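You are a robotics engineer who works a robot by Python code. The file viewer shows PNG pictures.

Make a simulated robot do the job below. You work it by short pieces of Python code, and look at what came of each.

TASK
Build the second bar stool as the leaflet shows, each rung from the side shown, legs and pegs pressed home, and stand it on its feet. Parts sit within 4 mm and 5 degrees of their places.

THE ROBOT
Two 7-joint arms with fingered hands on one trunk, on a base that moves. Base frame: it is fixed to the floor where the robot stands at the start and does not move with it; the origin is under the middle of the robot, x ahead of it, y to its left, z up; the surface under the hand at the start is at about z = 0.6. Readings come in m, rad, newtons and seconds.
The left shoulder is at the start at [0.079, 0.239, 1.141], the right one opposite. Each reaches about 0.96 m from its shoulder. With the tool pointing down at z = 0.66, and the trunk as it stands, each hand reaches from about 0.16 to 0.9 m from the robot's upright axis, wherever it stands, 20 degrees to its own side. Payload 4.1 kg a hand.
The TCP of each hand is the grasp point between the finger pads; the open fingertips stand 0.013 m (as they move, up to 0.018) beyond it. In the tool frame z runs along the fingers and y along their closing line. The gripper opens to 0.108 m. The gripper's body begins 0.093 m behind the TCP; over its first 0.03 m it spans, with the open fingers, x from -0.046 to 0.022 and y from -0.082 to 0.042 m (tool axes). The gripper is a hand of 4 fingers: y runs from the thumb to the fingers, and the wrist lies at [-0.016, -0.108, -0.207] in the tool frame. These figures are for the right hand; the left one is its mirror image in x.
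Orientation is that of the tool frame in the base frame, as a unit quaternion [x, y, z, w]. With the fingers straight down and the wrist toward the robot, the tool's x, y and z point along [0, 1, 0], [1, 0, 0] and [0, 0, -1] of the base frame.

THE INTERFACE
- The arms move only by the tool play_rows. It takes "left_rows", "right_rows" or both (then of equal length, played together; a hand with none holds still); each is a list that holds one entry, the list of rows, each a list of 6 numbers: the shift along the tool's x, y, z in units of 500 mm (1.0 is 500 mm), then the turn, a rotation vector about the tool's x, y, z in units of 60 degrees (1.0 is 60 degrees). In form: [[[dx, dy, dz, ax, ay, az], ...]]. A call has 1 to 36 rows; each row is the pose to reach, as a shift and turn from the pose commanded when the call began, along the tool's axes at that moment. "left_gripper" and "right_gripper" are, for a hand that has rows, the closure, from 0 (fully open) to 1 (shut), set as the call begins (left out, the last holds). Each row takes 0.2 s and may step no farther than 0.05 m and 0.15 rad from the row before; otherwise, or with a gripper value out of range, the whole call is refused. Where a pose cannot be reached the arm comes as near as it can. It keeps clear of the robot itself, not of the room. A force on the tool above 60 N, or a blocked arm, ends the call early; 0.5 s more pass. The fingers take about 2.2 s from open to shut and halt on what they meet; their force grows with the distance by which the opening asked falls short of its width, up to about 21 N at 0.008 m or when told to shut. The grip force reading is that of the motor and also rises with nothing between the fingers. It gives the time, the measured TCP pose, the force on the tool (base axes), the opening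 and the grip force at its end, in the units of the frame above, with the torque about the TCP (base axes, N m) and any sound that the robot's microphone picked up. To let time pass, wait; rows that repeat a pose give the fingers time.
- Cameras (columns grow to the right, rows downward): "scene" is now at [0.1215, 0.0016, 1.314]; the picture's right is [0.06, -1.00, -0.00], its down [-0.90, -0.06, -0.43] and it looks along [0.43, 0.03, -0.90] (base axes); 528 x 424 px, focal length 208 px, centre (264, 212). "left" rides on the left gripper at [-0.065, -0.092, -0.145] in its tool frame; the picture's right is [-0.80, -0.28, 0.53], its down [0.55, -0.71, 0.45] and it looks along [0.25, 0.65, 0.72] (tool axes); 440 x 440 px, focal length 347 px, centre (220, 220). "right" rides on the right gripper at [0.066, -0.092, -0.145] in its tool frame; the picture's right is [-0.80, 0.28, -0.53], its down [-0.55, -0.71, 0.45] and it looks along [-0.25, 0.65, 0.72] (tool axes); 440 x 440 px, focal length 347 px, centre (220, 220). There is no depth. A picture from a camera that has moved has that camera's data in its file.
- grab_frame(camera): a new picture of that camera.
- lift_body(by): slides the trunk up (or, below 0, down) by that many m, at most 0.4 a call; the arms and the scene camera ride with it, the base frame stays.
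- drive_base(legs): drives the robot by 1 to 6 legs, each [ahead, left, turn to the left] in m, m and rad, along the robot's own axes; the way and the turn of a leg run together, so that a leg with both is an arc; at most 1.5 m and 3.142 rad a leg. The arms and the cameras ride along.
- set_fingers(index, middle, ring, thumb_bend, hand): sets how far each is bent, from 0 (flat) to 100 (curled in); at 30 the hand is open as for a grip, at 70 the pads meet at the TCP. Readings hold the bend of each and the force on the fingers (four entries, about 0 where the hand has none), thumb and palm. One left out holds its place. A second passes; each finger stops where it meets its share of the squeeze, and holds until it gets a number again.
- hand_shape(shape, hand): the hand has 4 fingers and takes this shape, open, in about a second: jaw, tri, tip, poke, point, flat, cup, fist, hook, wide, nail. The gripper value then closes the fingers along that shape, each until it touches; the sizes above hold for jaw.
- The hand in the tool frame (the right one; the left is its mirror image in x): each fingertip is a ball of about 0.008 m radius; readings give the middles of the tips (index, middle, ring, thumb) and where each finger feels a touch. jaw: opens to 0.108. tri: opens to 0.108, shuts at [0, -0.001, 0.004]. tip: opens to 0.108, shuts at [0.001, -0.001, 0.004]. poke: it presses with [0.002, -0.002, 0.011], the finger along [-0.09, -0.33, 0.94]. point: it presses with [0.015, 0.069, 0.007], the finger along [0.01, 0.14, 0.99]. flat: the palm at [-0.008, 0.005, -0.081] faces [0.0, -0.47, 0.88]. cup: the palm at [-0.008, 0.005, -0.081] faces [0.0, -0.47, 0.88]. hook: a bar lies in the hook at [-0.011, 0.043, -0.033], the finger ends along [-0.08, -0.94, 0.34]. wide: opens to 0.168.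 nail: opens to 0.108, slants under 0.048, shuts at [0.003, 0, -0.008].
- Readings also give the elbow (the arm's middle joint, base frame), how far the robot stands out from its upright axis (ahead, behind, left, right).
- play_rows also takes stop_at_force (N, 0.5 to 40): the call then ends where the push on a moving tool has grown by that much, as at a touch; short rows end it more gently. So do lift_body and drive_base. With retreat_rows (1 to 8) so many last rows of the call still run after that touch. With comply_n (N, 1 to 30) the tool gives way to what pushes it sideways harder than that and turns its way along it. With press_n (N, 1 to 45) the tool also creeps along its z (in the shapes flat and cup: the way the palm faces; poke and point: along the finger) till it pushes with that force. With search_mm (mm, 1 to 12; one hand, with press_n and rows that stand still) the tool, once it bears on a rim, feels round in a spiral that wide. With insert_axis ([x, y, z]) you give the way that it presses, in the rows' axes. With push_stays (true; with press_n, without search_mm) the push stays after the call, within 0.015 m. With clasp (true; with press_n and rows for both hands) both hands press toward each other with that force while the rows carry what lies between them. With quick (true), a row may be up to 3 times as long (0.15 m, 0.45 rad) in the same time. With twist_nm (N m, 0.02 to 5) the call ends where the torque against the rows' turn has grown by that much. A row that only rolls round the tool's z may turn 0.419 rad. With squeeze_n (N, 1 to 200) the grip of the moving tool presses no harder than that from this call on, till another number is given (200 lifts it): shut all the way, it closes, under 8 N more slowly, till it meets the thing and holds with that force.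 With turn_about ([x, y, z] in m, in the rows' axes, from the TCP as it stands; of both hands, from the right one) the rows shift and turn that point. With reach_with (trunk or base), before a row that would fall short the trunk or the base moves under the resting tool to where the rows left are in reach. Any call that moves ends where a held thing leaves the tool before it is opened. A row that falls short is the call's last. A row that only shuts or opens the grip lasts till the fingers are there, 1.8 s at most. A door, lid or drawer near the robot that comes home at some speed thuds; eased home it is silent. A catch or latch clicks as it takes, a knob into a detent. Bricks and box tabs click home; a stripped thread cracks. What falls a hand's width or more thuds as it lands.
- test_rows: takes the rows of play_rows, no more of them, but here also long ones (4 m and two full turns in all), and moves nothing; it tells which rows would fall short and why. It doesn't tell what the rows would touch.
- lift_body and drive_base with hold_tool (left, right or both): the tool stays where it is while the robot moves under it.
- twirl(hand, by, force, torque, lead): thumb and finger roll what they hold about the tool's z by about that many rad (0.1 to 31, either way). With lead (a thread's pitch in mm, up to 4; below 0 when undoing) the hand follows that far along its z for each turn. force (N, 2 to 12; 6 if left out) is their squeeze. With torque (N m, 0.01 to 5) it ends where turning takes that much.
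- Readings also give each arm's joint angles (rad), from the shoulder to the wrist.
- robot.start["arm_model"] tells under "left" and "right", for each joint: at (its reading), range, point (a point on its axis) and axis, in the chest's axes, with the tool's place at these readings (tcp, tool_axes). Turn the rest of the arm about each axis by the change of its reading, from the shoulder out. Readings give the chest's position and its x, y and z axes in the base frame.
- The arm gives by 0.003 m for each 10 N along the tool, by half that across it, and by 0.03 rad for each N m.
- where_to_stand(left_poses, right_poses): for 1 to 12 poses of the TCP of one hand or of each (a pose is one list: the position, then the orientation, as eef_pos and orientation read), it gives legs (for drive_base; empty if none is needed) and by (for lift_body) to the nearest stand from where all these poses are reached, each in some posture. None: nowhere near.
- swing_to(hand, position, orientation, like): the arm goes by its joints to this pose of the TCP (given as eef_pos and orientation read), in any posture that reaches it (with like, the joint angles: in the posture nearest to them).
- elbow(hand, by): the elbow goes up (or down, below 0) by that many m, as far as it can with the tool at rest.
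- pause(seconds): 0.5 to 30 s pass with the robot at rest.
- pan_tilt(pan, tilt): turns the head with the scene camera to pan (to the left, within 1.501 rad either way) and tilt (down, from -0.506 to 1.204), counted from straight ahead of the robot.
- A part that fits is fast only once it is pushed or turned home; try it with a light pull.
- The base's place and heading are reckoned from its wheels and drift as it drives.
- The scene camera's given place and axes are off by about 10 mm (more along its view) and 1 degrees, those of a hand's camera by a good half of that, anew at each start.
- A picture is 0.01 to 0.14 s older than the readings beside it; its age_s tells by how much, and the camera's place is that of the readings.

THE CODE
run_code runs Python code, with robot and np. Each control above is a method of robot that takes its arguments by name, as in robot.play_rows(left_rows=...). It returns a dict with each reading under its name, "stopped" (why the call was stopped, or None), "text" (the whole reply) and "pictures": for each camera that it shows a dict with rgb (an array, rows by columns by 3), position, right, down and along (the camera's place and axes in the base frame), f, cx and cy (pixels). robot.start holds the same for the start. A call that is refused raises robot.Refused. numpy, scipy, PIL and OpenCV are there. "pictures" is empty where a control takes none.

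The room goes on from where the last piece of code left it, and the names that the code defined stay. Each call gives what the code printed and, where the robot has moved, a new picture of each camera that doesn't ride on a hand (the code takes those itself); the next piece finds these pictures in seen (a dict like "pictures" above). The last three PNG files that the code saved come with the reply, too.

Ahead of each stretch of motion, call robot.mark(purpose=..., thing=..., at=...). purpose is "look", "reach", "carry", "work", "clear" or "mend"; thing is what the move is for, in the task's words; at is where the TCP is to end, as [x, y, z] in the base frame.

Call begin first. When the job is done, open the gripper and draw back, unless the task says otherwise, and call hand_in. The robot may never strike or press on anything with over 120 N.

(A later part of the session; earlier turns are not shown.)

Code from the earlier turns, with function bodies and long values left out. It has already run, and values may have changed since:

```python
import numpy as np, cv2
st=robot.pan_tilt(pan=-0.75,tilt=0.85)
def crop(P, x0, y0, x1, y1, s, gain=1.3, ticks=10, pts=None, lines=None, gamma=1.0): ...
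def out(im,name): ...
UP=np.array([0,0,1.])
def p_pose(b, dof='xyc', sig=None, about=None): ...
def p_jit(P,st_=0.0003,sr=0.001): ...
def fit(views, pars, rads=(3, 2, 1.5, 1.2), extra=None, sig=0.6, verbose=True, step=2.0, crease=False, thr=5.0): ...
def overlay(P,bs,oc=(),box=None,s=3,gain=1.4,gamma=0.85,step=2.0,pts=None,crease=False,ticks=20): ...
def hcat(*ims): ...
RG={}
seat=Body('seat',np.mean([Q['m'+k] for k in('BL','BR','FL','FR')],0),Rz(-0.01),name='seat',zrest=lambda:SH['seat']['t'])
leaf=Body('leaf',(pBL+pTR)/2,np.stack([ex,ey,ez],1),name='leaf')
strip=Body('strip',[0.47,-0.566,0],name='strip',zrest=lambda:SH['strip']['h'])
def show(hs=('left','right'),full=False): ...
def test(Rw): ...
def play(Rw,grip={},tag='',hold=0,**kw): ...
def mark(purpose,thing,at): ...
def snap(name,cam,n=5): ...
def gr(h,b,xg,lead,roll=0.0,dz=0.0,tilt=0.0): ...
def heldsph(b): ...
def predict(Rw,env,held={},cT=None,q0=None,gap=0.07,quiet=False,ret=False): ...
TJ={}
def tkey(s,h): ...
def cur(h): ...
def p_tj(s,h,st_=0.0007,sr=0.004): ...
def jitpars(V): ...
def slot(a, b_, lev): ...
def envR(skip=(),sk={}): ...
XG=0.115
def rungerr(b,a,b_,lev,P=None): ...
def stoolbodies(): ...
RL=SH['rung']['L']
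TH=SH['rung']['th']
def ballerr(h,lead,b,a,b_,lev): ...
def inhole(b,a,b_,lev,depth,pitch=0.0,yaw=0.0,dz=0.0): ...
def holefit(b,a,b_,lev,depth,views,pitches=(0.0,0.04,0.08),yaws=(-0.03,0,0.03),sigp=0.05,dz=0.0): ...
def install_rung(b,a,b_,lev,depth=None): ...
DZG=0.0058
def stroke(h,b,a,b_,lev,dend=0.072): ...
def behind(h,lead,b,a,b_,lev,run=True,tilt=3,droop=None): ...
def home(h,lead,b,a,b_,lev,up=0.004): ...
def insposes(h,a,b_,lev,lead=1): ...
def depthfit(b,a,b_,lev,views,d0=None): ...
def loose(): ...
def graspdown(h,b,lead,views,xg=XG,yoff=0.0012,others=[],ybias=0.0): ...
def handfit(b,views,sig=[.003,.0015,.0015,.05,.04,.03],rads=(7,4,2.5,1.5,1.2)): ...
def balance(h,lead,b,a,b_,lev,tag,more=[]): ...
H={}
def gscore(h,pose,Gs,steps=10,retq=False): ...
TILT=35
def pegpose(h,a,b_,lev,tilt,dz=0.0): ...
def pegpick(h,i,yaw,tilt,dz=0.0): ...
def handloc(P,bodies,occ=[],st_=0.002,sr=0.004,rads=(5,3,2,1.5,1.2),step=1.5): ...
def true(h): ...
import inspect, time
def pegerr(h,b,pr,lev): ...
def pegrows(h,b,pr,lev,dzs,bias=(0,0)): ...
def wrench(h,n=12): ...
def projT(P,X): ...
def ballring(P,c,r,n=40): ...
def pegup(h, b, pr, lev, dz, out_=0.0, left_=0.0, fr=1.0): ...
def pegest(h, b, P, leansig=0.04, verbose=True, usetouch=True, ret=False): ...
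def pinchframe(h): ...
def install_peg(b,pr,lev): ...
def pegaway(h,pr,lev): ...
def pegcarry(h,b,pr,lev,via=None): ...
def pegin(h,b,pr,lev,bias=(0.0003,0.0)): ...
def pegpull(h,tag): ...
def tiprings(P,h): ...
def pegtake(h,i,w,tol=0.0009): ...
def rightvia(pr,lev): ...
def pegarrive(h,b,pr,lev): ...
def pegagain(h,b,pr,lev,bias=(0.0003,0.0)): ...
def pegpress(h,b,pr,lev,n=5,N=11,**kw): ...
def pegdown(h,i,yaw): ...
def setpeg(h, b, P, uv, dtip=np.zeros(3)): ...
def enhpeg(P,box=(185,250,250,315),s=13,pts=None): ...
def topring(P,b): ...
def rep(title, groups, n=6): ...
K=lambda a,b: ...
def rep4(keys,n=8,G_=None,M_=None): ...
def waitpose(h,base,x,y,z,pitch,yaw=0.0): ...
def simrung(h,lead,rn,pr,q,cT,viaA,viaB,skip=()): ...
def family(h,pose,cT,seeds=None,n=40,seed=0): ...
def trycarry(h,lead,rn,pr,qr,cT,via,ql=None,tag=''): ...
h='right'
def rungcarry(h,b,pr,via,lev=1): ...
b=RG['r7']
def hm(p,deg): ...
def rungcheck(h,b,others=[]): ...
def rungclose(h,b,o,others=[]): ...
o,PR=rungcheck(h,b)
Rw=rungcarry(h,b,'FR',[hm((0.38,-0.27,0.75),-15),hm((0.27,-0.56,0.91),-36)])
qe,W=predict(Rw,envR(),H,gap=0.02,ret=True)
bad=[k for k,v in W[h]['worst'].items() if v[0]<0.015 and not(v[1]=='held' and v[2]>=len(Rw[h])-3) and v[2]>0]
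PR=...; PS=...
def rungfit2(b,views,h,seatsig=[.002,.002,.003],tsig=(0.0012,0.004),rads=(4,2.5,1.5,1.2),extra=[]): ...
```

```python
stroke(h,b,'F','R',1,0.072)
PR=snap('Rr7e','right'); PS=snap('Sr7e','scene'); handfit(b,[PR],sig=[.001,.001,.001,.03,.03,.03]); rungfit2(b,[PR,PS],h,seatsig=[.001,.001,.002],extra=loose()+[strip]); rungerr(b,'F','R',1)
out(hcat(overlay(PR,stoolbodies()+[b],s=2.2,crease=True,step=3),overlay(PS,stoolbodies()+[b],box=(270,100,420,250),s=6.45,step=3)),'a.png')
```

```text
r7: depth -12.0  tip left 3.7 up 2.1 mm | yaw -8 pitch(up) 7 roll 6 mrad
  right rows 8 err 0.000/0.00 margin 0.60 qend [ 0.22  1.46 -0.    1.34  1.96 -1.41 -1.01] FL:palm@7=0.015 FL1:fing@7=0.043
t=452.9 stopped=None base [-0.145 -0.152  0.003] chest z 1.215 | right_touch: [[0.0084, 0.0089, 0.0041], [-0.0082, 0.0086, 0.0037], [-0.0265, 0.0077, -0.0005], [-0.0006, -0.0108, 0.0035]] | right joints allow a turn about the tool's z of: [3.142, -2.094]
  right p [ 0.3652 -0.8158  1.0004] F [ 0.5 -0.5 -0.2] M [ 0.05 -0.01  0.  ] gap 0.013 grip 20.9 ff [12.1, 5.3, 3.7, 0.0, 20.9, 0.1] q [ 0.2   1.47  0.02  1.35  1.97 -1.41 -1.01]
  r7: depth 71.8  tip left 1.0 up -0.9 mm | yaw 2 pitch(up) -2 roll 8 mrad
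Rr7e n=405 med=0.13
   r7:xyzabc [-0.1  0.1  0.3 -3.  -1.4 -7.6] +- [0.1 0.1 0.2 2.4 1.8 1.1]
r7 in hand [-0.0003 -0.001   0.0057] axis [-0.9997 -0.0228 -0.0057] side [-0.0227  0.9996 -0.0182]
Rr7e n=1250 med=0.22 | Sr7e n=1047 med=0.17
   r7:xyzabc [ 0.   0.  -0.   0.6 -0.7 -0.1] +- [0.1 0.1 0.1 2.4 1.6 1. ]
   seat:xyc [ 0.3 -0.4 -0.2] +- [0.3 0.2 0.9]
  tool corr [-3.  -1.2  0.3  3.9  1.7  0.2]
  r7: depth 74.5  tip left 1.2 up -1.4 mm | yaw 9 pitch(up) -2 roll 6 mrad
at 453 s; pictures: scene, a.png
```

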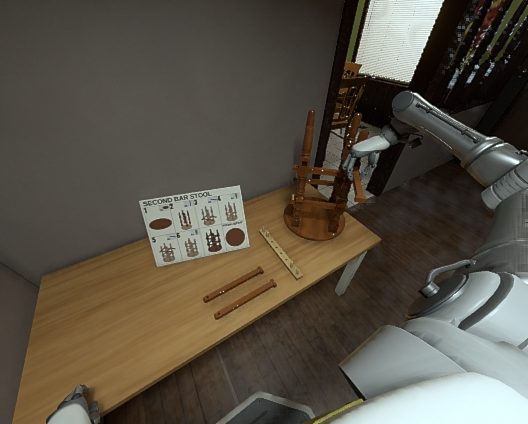

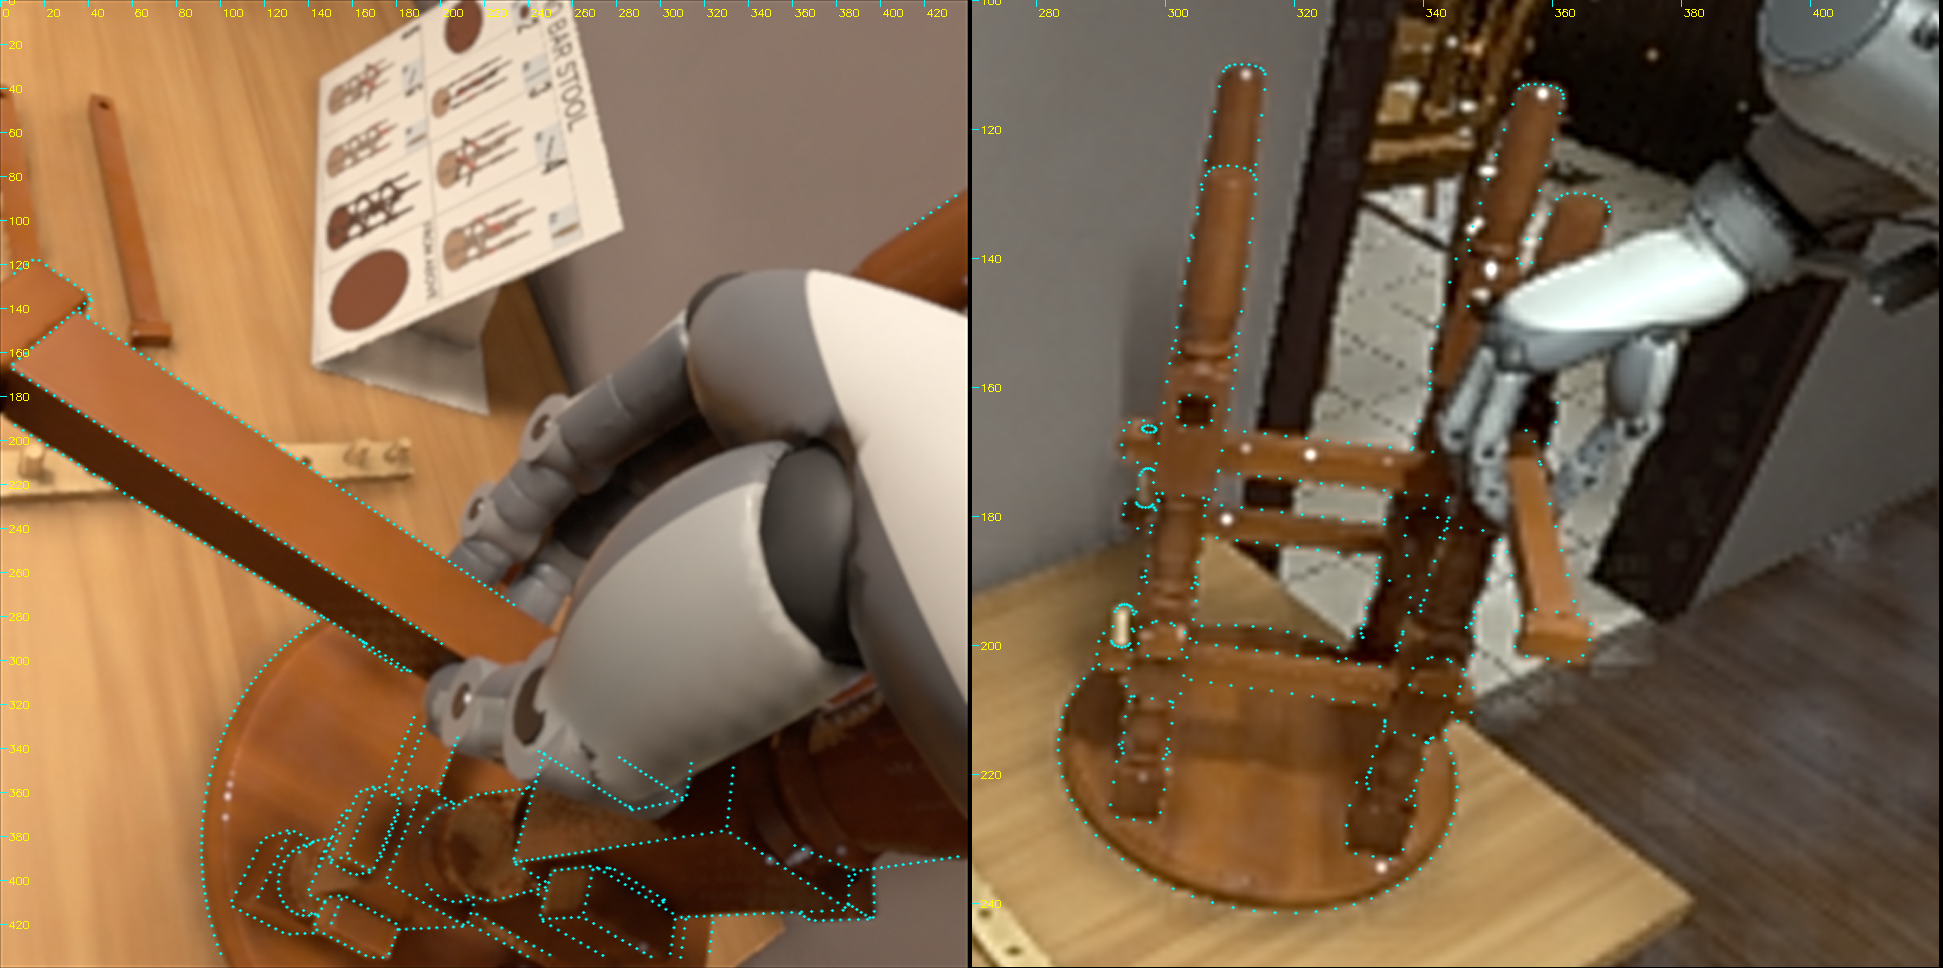

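```python
dep=behind(h,-1,b,'F','R',1); H.pop(h,None)
PR=snap('Rr7g','right'); PS=snap('Sr7g','scene')
holefit(b,'F','R',1,dep,[PR,PS]); ballerr(h,-1,b,'F','R',1)
out(hcat(overlay(PR,stoolbodies()+[b],s=2.2,crease=True,step=3),overlay(PS,stoolbodies()+[b],box=(270,100,420,250),s=6.45,step=3)),'a.png')
```

```text
r7: depth 74.5  tip left 1.2 up -1.4 mm | yaw 9 pitch(up) -2 roll 6 mrad
  right rows 9 err 0.000/0.00 margin 0.41 qend [-0.74  1.34  0.77  2.04  1.91 -1.16 -0.79] FL:palm@0=0.013 FL1:fing@0=0.044
  test: every row is in reach
t=456.4 stopped=None base [-0.145 -0.152  0.003] chest z 1.219 | right joints allow a turn about the tool's z of: [2.967, -2.793]
  right p [ 0.2205 -0.7252  0.9851] F [0.2 0.  0.1] M [-0.   -0.01  0.01] gap 0.0432 grip 0.1 ff [0.1, 0.1, 0.0, 0.0, 0.0, 0.0] q [-0.71  1.31  0.77  2.05  1.88 -1.2  -0.78]
scores [3.3  3.29 3.29 3.27 3.27 3.27 3.27 3.27 2.38]
Rr7g n=400 med=0.36 | Sr7g n=736 med=0.21
   r7:xbc [-0.1  6.6 10.5] +- [2.  5.  4.1]
   seat:xyc [ 0.1  1.1 -1. ] +- [0.5 0.6 1.5]
  r7: depth 74.2  tip left 0.5 up 1.2 mm | yaw 10 pitch(up) 22 roll 0 mrad
  ball from head centre: along -13.3 left 0.9 up -4.5 | head vs axis left -2.1 up -4.6
at 456 s; pictures: scene, a.png
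```

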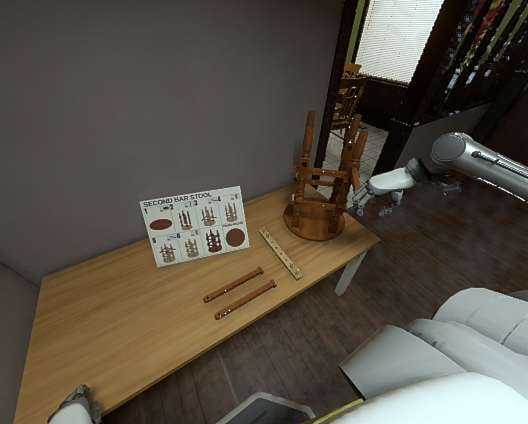

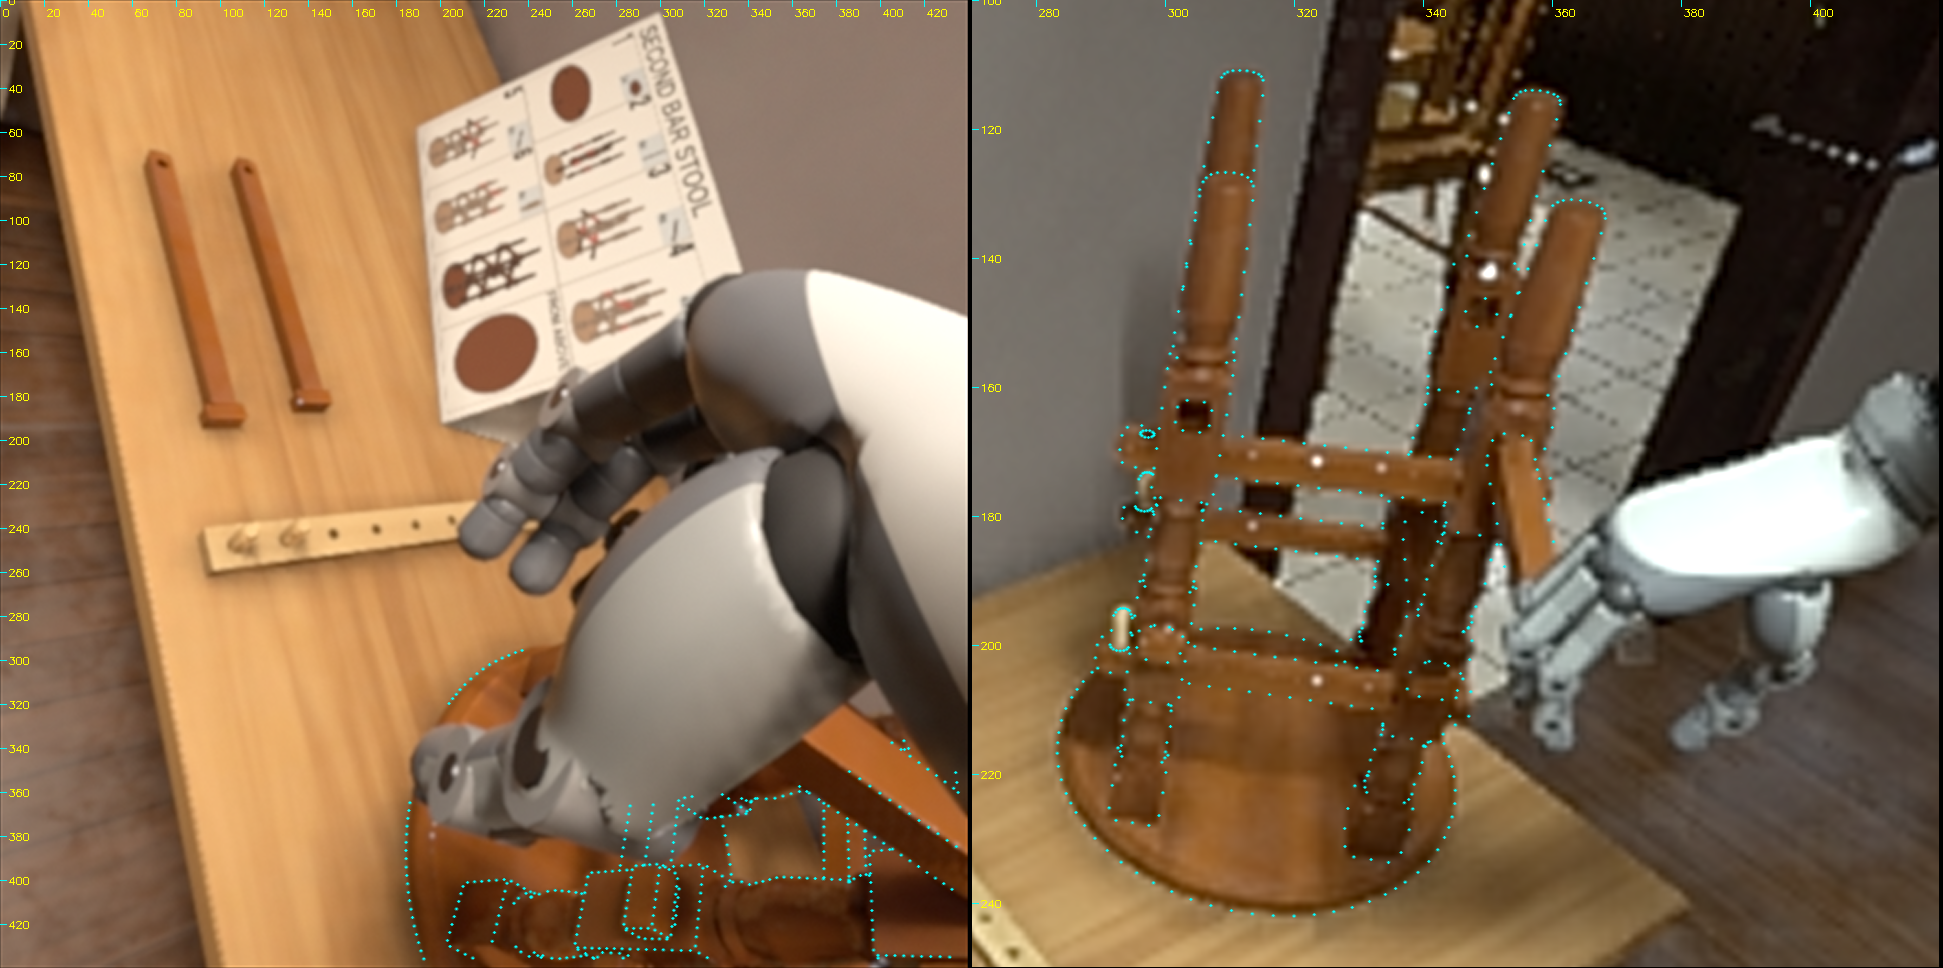

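```python
ims=[]
for pit in (0.022,0.045,0.068):
    inhole(b,'F','R',1,dep,pit,0.008); p,R=b.pose(); xs_=np.linspace(0,0.176,25)[:,None]
    pts=[(projT(PR,p+R[:,0]*xs_+R[:,1]*sy*0.0098+R[:,2]*sz*0.0097)[0],(0,255,255)) for sy,sz in ((1,1),(-1,1),(-1,-1))]
    ims.append(crop(PR,330,310,440,430,5.4,gain=1.6,pts=pts))
out(hcat(*ims),'a.png')
```

```text
at 456 s; pictures: a.png
```

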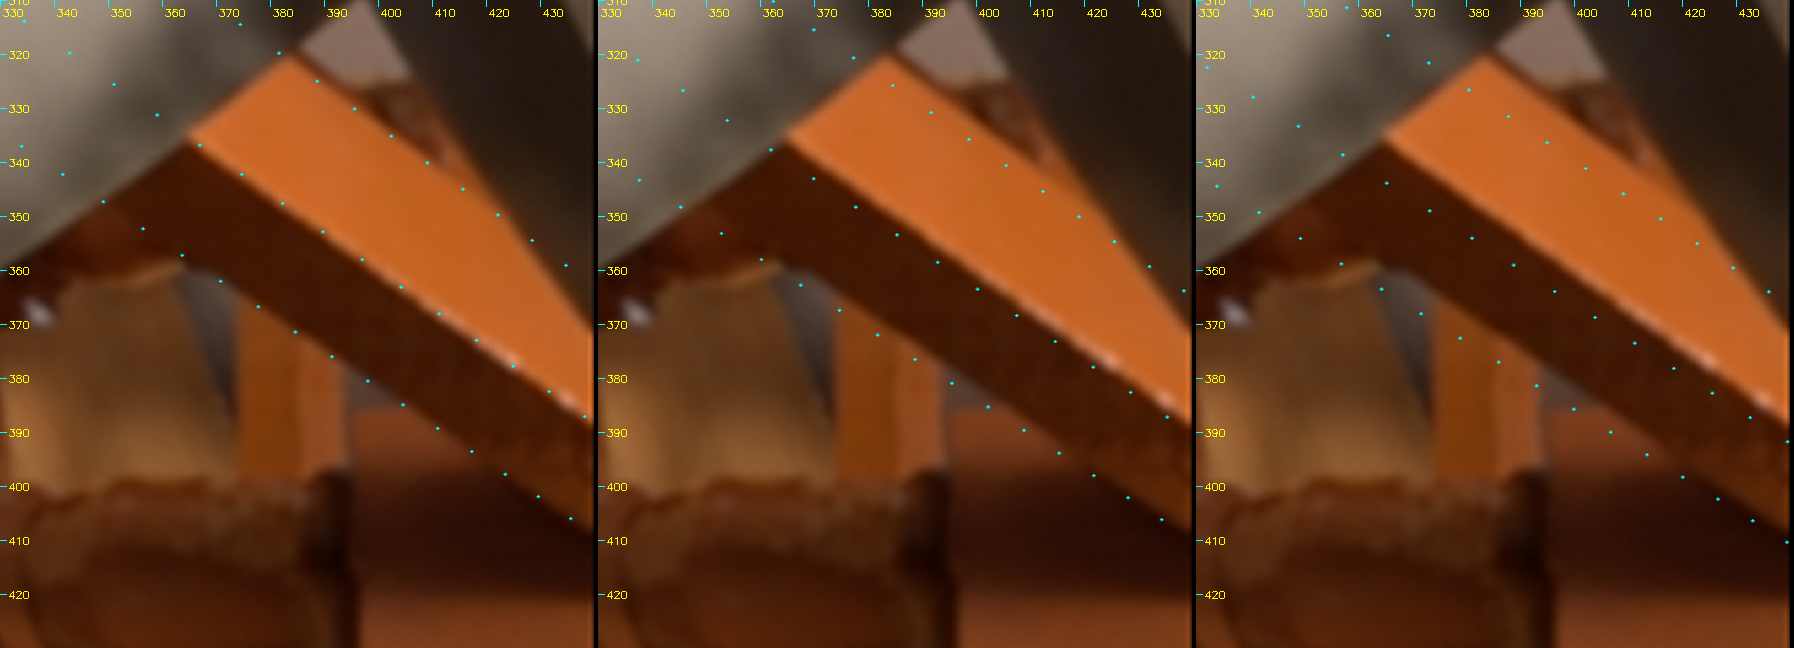

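```python
inhole(b,'F','R',1,dep,0.03,0.005)
PR,PS=balance(h,-1,b,'F','R',1,'r7h')
out(hcat(overlay(PR,stoolbodies()+[b],s=2.2,crease=True,step=3),overlay(PS,stoolbodies()+[b],box=(270,100,420,250),s=6.45,step=3)),'a.png')
```

```text
right rows 9 err 0.000/0.00 margin 0.45 qend [-0.62  1.3   0.67  2.01  1.61 -0.97 -0.9 ] 
  test: every row is in reach
t=461.5 stopped=None base [-0.145 -0.152  0.003] chest z 1.221 | right joints allow a turn about the tool's z of: [5.585, -2.967]
  right p [ 0.2869 -0.7869  0.994 ] F [-0.8  0.9  0. ] M [-0.07 -0.    0.02] gap 0.0438 grip 0.0 ff [0.0, 0.0, 0.0, 0.1, 0.0, 0.0] q [-0.62  1.29  0.68  2.02  1.61 -0.98 -0.91]
scores [3.21 3.2  3.2 ]
Rr7h n=1186 med=0.46 | Sr7h n=710 med=0.22
   r7:xbc [ 1.5  0.4 -2.8] +- [0.6 1.8 3. ]
   seat:xyc [-0.   0.4 -0.2] +- [0.5 0.5 1.5]
  r7: depth 161.3  tip left -2.2 up -0.8 mm | yaw -16 pitch(up) -1 roll -0 mrad
  ball from head centre: along -12.1 left -2.8 up 10.3 | head vs axis left 2.0 up -0.6
at 462 s; pictures: scene, a.png
```

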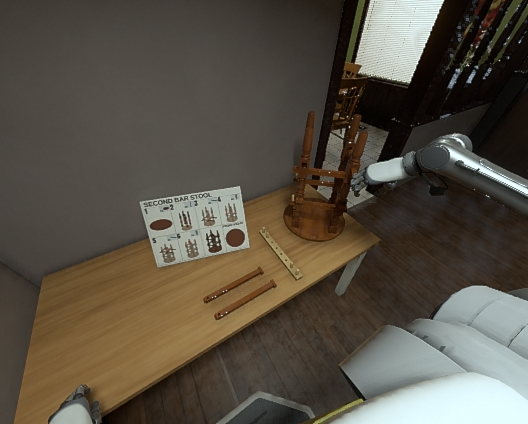

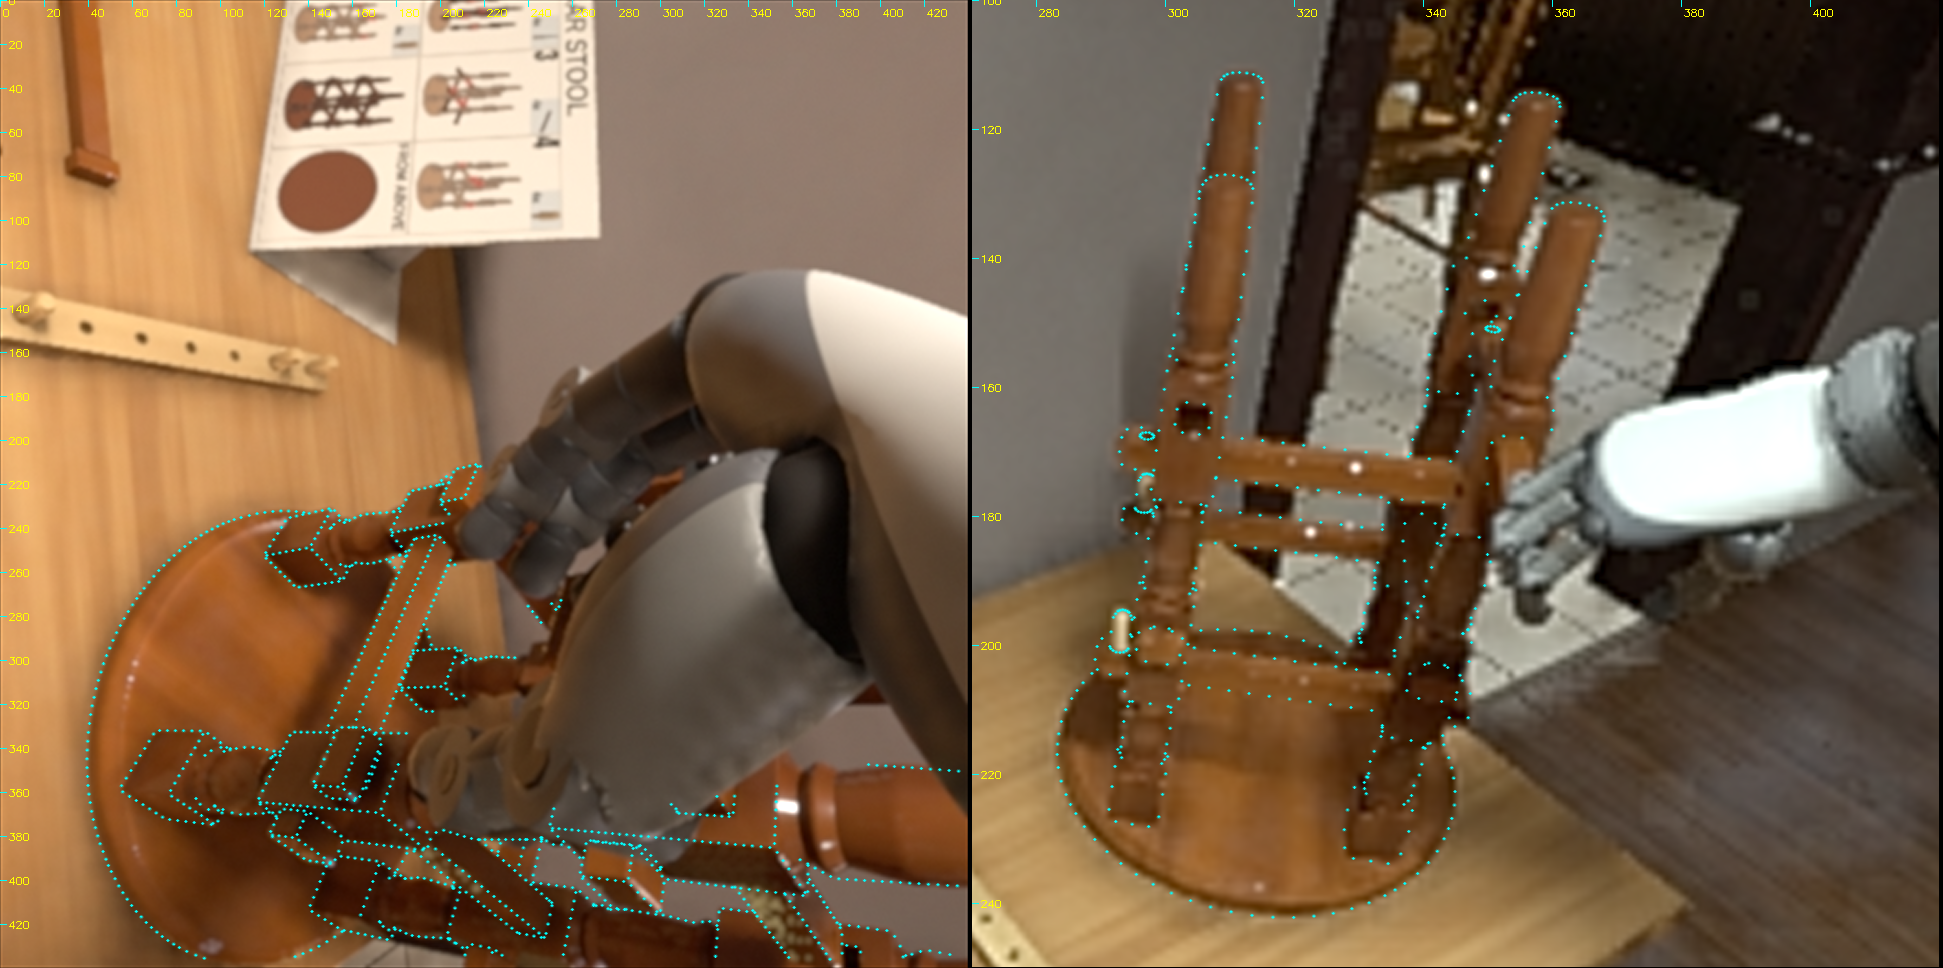

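```python
inhole(b,'F','R',1,0.1605,0.0,-0.011,-0.0007)
dep=home(h,-1,b,'F','R',1)
PR=snap('Rr7i','right'); PS=snap('Sr7i','scene'); dep2=depthfit(b,'F','R',1,[PR,PS],d0=min(dep,RL))
out(hcat(overlay(PR,stoolbodies()+[b],s=2.2,crease=True,step=3),overlay(PS,stoolbodies()+[b],box=(270,100,420,250),s=6.45,step=3)),'a.png')
```

```text
right rows 10 err 0.000/0.00 margin 0.52 qend [-0.27  1.43  0.37  1.63  1.76 -0.99 -1.11] FL:fing@9=0.005 FL1:fing@9=0.034
t=465.5 stopped=stopped in row 8 (right hand): the force on the tool changed by as much as was asked; the commanded pose now lies on the row's line, as far along as the tool got base [-0.145 -0.152  0.003] chest z 1.217 | right joints allow a turn about the tool's z of: [5.236, -2.618] | stopped in row 8 (right hand): the force on the tool changed by as much as was asked; the commanded pose now lies on the row's line, as far along as the tool got
  right p [ 0.3415 -0.8435  0.9998] F [-0.3  0.  -0.1] M [-0.01  0.    0.03] gap 0.0438 grip 0.1 ff [0.0, 0.0, 0.0, 0.1, 0.1, 0.1] q [-0.39  1.42  0.49  1.72  1.74 -0.99 -1.06]
  depth by finger 0.2323 ball over edge 0.0066
Rr7i n=1465 med=0.38 | Sr7i n=694 med=0.23
   r7:xyz [-1.2 -0.1  0.1] +- [2.  0.3 0.3]
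   seat:xyc [-0.7  0.3  0.4] +- [0.5 0.5 1.6]
  r7: depth 231.1  tip left -0.1 up -0.5 mm | yaw 0 pitch(up) 0 roll 0 mrad
at 466 s; pictures: scene, a.png
```

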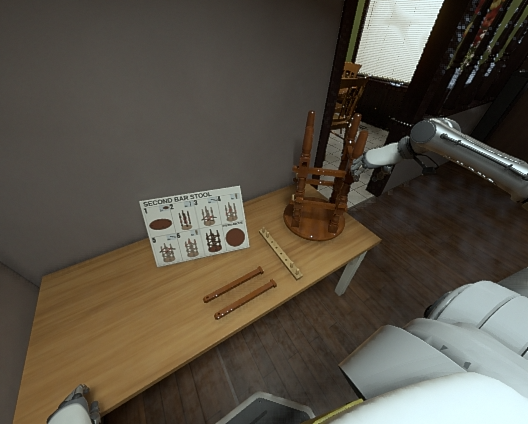

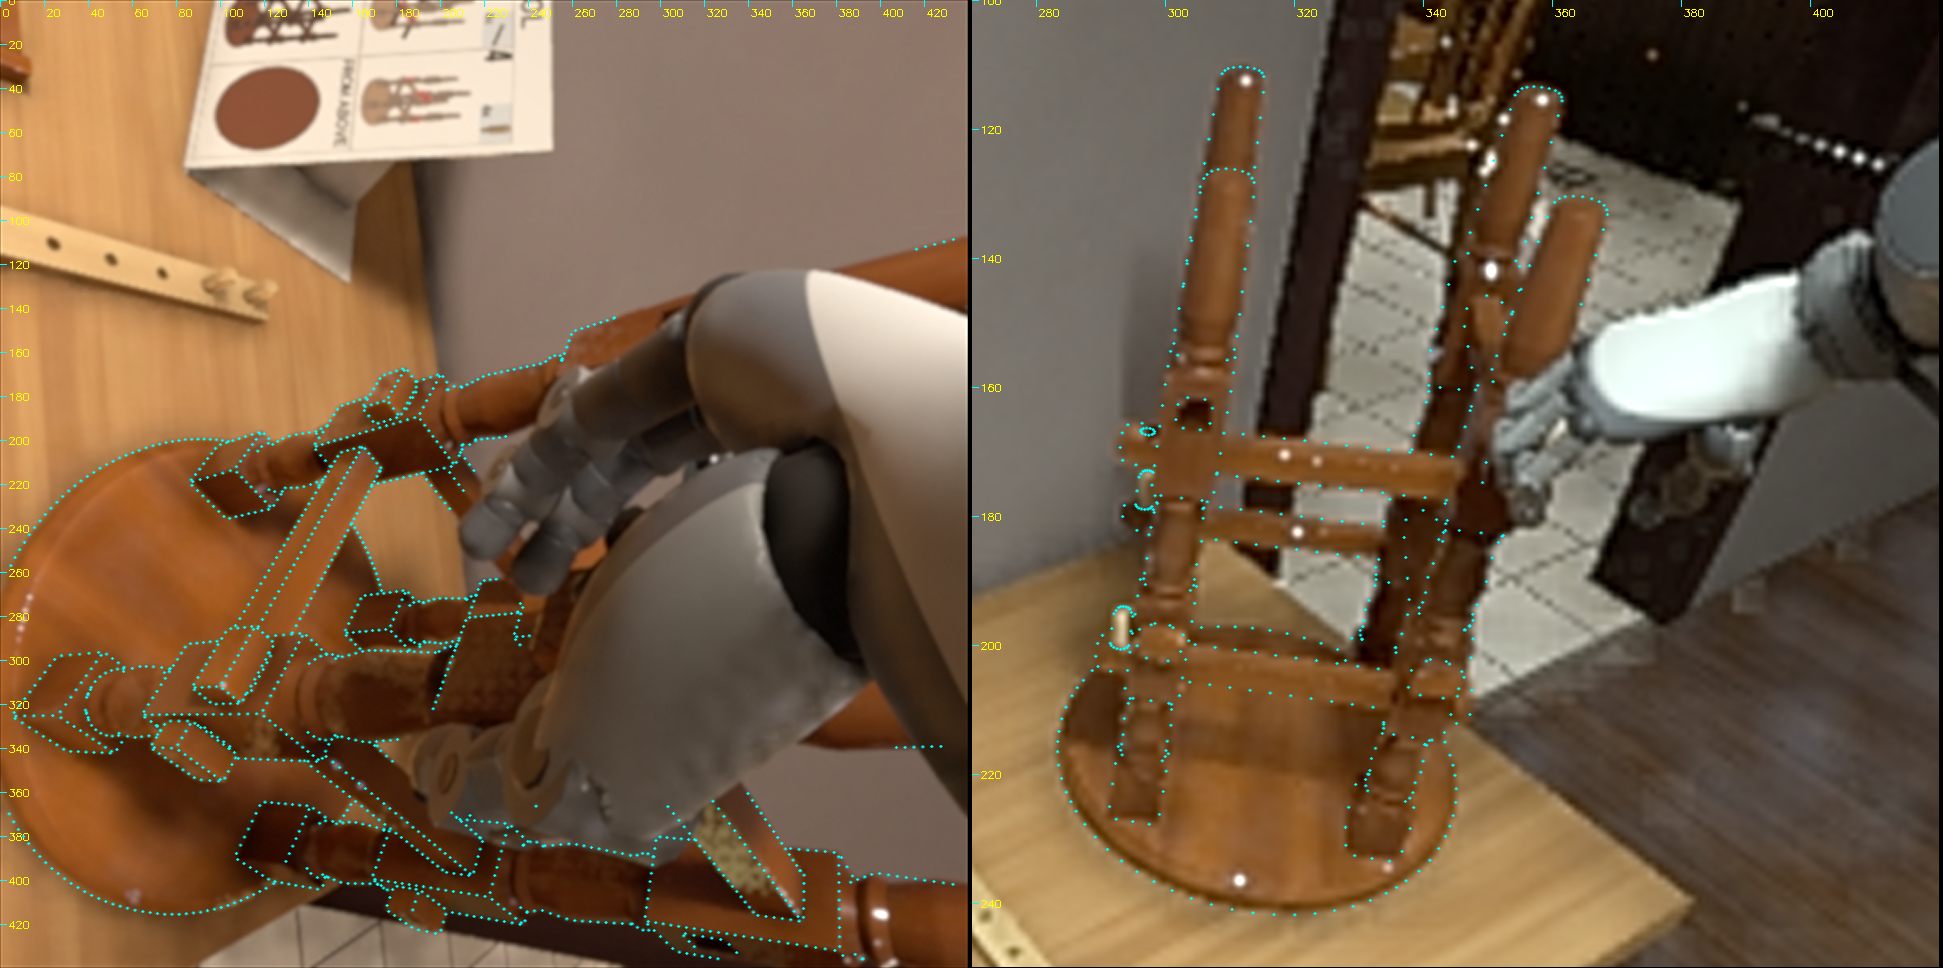

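```python
def rehome(h,lead,b,a,b_,lev,dep,back=0.007,zb=0.003):
    e,d=slot(a,b_,lev); y=np.cross(UP,d); tipv=np.array(st[h+'_fingertips'][2 if lead<0 else 0]); tp,tR=true(h); c=cur(h); ball=tp+tR@tipv; r=ball-e
    print('  ball along %.1f left %.1f up %.1f'%(r@d*1000,r@y*1000,r[2]*1000))
    gp=lambda x,z:(c[0]+d*(x-r@d)-y*(r@y)+UP*(z-r[2]),c[1])
    x0=min(r@d,dep-RL-TH-0.008)-back*0.5; x1=-TH-0.008
    rw=[gp(x0,(r[2]+zb)/2+0.002),gp(x0,zb)]+[gp(x,zb) for x in np.linspace(x0,x1-0.004,4)[1:]]+[gp(x1,zb),gp(x1+0.004,zb)]
    predict({h:rw},envR((b.name,)),{},gap=0.044)
    mark('work','rung pushed home to its head',rw[-2][0]); play({h:rw},tag='push3 '+b.name,stop_at_force=4.5); show((h,))
    P=snap('home'+b.name,h); handloc(P,stoolbodies(),[b]); tp,tR=true(h); r=tp+tR@tipv-e; print('  ball along %.1f left %.1f up %.1f'%(r@d*1000,r@y*1000,r[2]*1000),'-> depth %.4f'%(r@d+0.008+RL+TH)); return r@d+0.008+RL+TH,P
dep,PR=rehome(h,-1,b,'F','R',1,0.231)
PS=snap('Sr7j','scene'); inhole(b,'F','R',1,RL,0,0,-0.0006)
out(hcat(overlay(PR,stoolbodies()+[b],s=2.2,crease=True,step=3),crop(PS,310,130,390,210,12.1,gain=1.6)),'a.png')
```

```text
ball along -34.4 left -4.4 up 16.1
  right rows 7 err 0.000/0.00 margin 0.75 qend [-0.28  1.43  0.36  1.64  1.75 -0.97 -1.11] FL:fing@6=0.007 FL1:fing@6=0.026
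t=467.8 stopped=None base [-0.145 -0.152  0.003] chest z 1.217 | right_touch: [None, None, [-0.0318, 0.0287, 0.0072], None] | right joints allow a turn about the tool's z of: [5.061, -2.618]
  right p [ 0.3561 -0.8499  0.984 ] F [-2.5  1.5 -0.3] M [ 0.01 -0.02  0.09] gap 0.0438 grip 0.1 ff [0.0, 0.0, 2.9, 0.1, 0.0, 0.0] q [-0.3   1.42  0.38  1.66  1.74 -0.98 -1.1 ]
homer7 n=2167 med=0.40
  tool correction [-1.6  0.8 -1.6  4.5  1.9  2.6]
  ball along -19.3 left 1.5 up 1.7 -> depth 0.2523
at 468 s; pictures: scene, a.png
```

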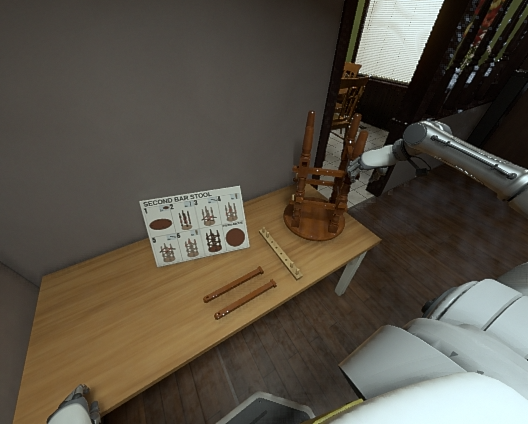

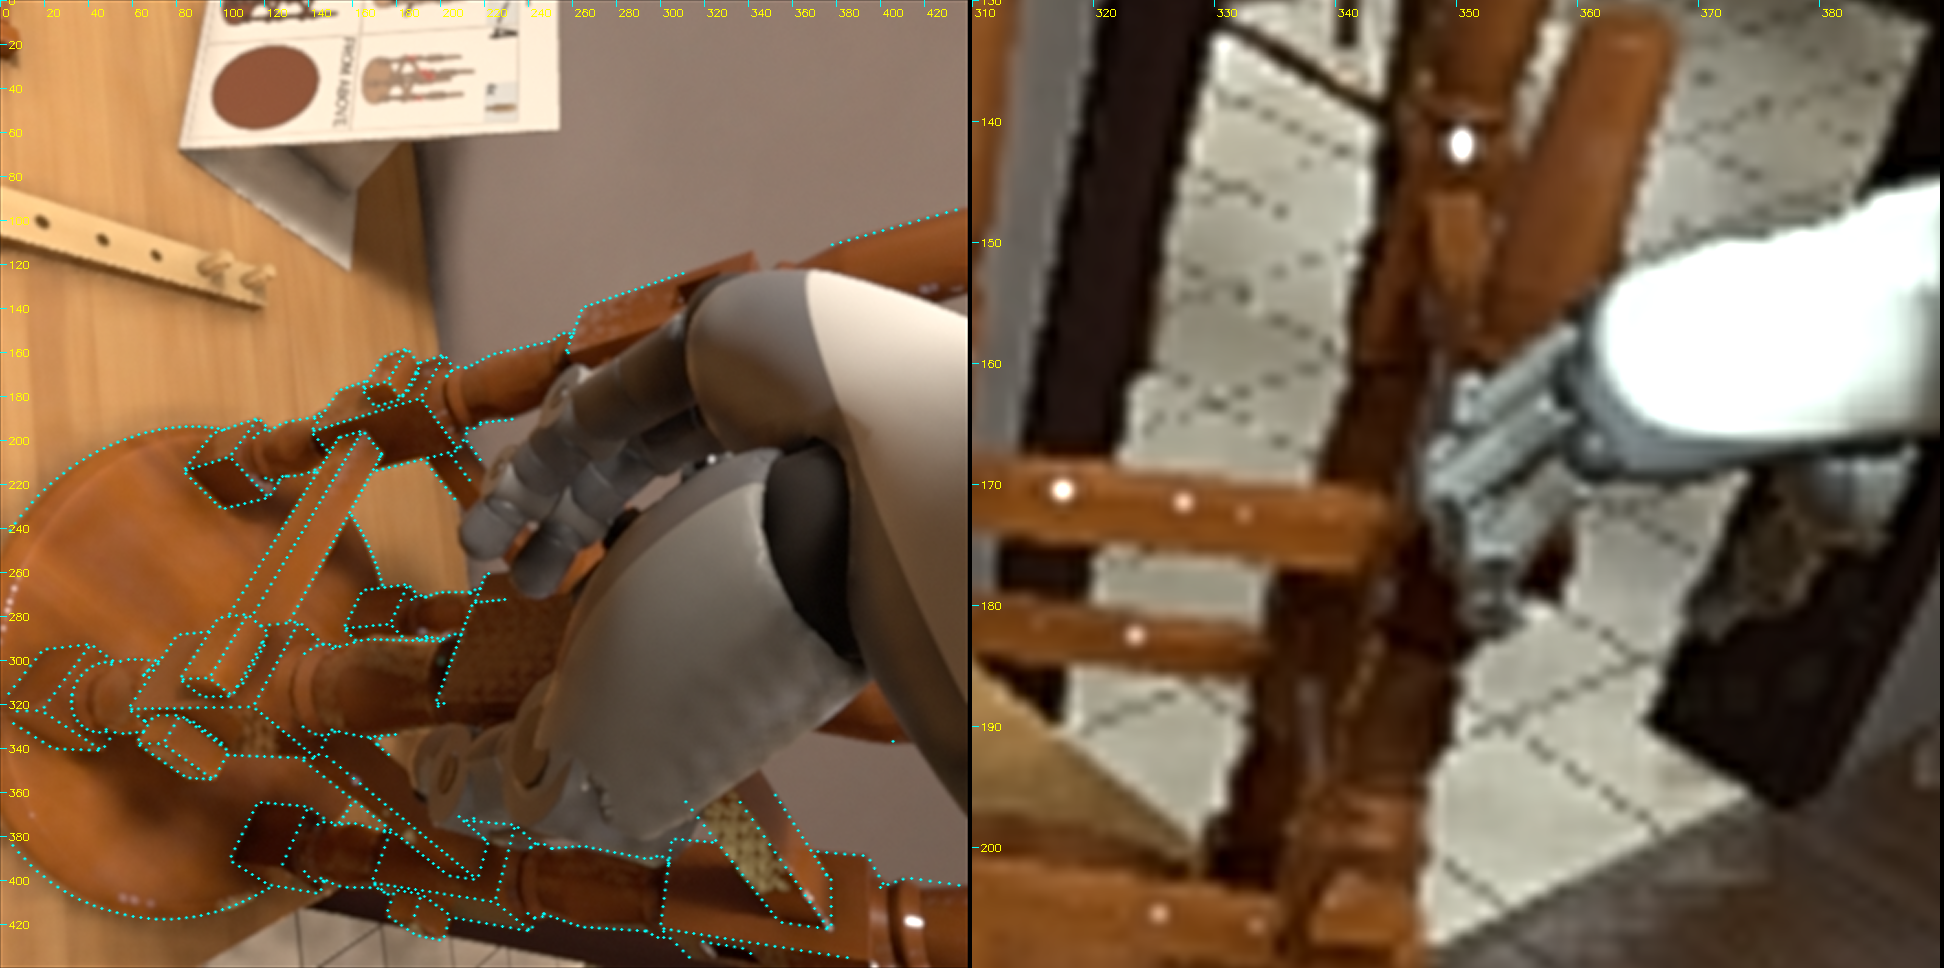

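```python
install_rung(b,'F','R',1,0.250)
t0=time.time()
G5=np.array([(u,v,np.radians(a),z) for u in (-0.24,-0.18,-0.12,-0.06,0.0) for v in (-1.05,-0.98,-0.91,-0.84,-0.77) for a in (-40,-30,-20,-10,0,10) for z in (1.217,1.30,1.36,1.425)])
G5=G5[np.hypot(G5[:,0]-0.29,G5[:,1]+1.0)>0.345]; M5={}
M5['r4']=gscore('left',gr('left',RG['r4'],XG,-1,dz=DZG),G5,steps=3)
for pr,h_,ld in (('RB','right',1),('LB','left',-1)):
    ps=insposes(h_,pr[0],pr[1],1,ld); M5[pr]=np.min([gscore(h_,p,G5,steps=6) for p in ps],0)
for pr,h_ in (('FL','left'),('RB','left'),('FR','right'),('LB','right')): M5['p'+pr]=gscore(h_,pegpose(h_,pr[0],pr[1],1,TILT,0.01),G5,steps=6)
M5['p6']=gscore('left',pegpick('left',6,55,TILT),G5,steps=3); M5['p7']=gscore('left',pegpick('left',7,55,TILT),G5,steps=3)
M5['p0']=gscore('right',pegpick('right',0,25,TILT),G5,steps=3); M5['p1']=gscore('right',pegpick('right',1,25,TILT),G5,steps=3)
M5['r4low']=np.repeat(M5['r4'][::4],4)
rep4(['RB','LB','r4low'],12,G5,M5); rep4(['RB','LB','r4'],5,G5,M5); rep4(['pFL','pRB','pFR','pLB','p6','p7','p0','p1'],6,G5,M5); rep4(['RB','LB','pFL','pRB','pFR','pLB'],6,G5,M5); print(time.time()-t0)
```

```text
['RB', 'LB', 'r4low']
  0.44 u -0.12 v -0.84 hd -20 z 1.43 [0.44, 0.64, 0.69]
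  0.43 u -0.12 v -0.84 hd -30 z 1.43 [0.43, 0.59, 0.61]
  0.43 u -0.18 v -0.91 hd -10 z 1.43 [0.43, 0.6, 0.96]
  0.42 u -0.06 v -0.84 hd -20 z 1.43 [0.42, 0.45, 0.6]
  0.40 u -0.18 v -0.84 hd -20 z 1.43 [0.4, 0.68, 0.78]
  0.40 u -0.06 v -0.84 hd -30 z 1.43 [0.45, 0.4, 0.51]
  0.40 u -0.12 v -0.77 hd -30 z 1.43 [0.4, 0.49, 0.56]
  0.40 u -0.12 v -0.91 hd -20 z 1.43 [0.4, 0.73, 0.75]
  0.38 u -0.18 v -0.91 hd -20 z 1.43 [0.38, 0.64, 0.83]
  0.38 u -0.06 v -0.91 hd -30 z 1.43 [0.38, 0.5, 0.54]
  0.38 u -0.12 v -0.84 hd -30 z 1.36 [0.38, 0.51, 0.61]
  0.38 u -0.12 v -0.91 hd -10 z 1.43 [0.38, 0.69, 0.85]
['RB', 'LB', 'r4']
  0.42 u -0.06 v -0.84 hd -20 z 1.43 [0.42, 0.45, 0.52]
  0.40 u -0.06 v -0.84 hd -30 z 1.43 [0.45, 0.4, 0.46]
  0.40 u -0.12 v -0.77 hd -30 z 1.43 [0.4, 0.49, 0.55]
  0.38 u -0.12 v -0.84 hd -30 z 1.36 [0.38, 0.51, 0.67]
  0.38 u -0.12 v -0.84 hd -20 z 1.43 [0.44, 0.64, 0.38]
['pFL', 'pRB', 'pFR', 'pLB', 'p6', 'p7', 'p0', 'p1']
  0.44 u -0.06 v -0.84 hd 0 z 1.22 [0.77, 0.54, 0.83, 0.47, 0.76, 0.73, 0.45, 0.44]
  0.44 u -0.06 v -0.77 hd 0 z 1.22 [0.75, 0.45, 0.76, 0.44, 0.73, 0.71, 0.56, 0.56]
  0.28 u -0.06 v -0.84 hd 0 z 1.30 [0.84, 0.4, 0.91, 0.36, 0.58, 0.42, 0.31, 0.28]
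  0.28 u -0.06 v -0.91 hd 0 z 1.22 [0.83, 0.56, 0.85, 0.42, 0.75, 0.73, 0.3, 0.28]
  0.27 u -0.06 v -0.77 hd 0 z 1.30 [0.83, 0.27, 0.8, 0.33, 0.55, 0.4, 0.46, 0.45]
  0.16 u 0.00 v -0.77 hd 10 z 1.22 [0.68, 0.58, 0.65, 0.83, 0.71, 0.69, 0.16, 0.61]
['RB', 'LB', 'pFL', 'pRB', 'pFR', 'pLB']
  0.19 u 0.00 v -0.77 hd 0 z 1.43 [0.19, 0.38, 0.81, 0.48, 0.93, 0.58]
  0.09 u 0.00 v -0.77 hd -10 z 1.36 [0.09, 0.18, 0.55, 0.72, 0.89, 0.4]
  0.08 u -0.06 v -0.84 hd 0 z 1.36 [0.08, 0.54, 0.92, 0.16, 0.91, 0.15]
  0.08 u 0.00 v -0.77 hd -10 z 1.43 [0.22, 0.29, 0.67, 0.78, 0.89, 0.08]
  0.04 u 0.00 v -0.77 hd 0 z 1.36 [0.04, 0.28, 0.69, 0.68, 0.85, 0.73]
  0.01 u 0.00 v -0.77 hd 10 z 1.36 [0.01, 0.42, 0.84, 0.25, 0.75, 0.94]
13.327848434448242
at 468 s; pictures: none, as the robot has not moved
```

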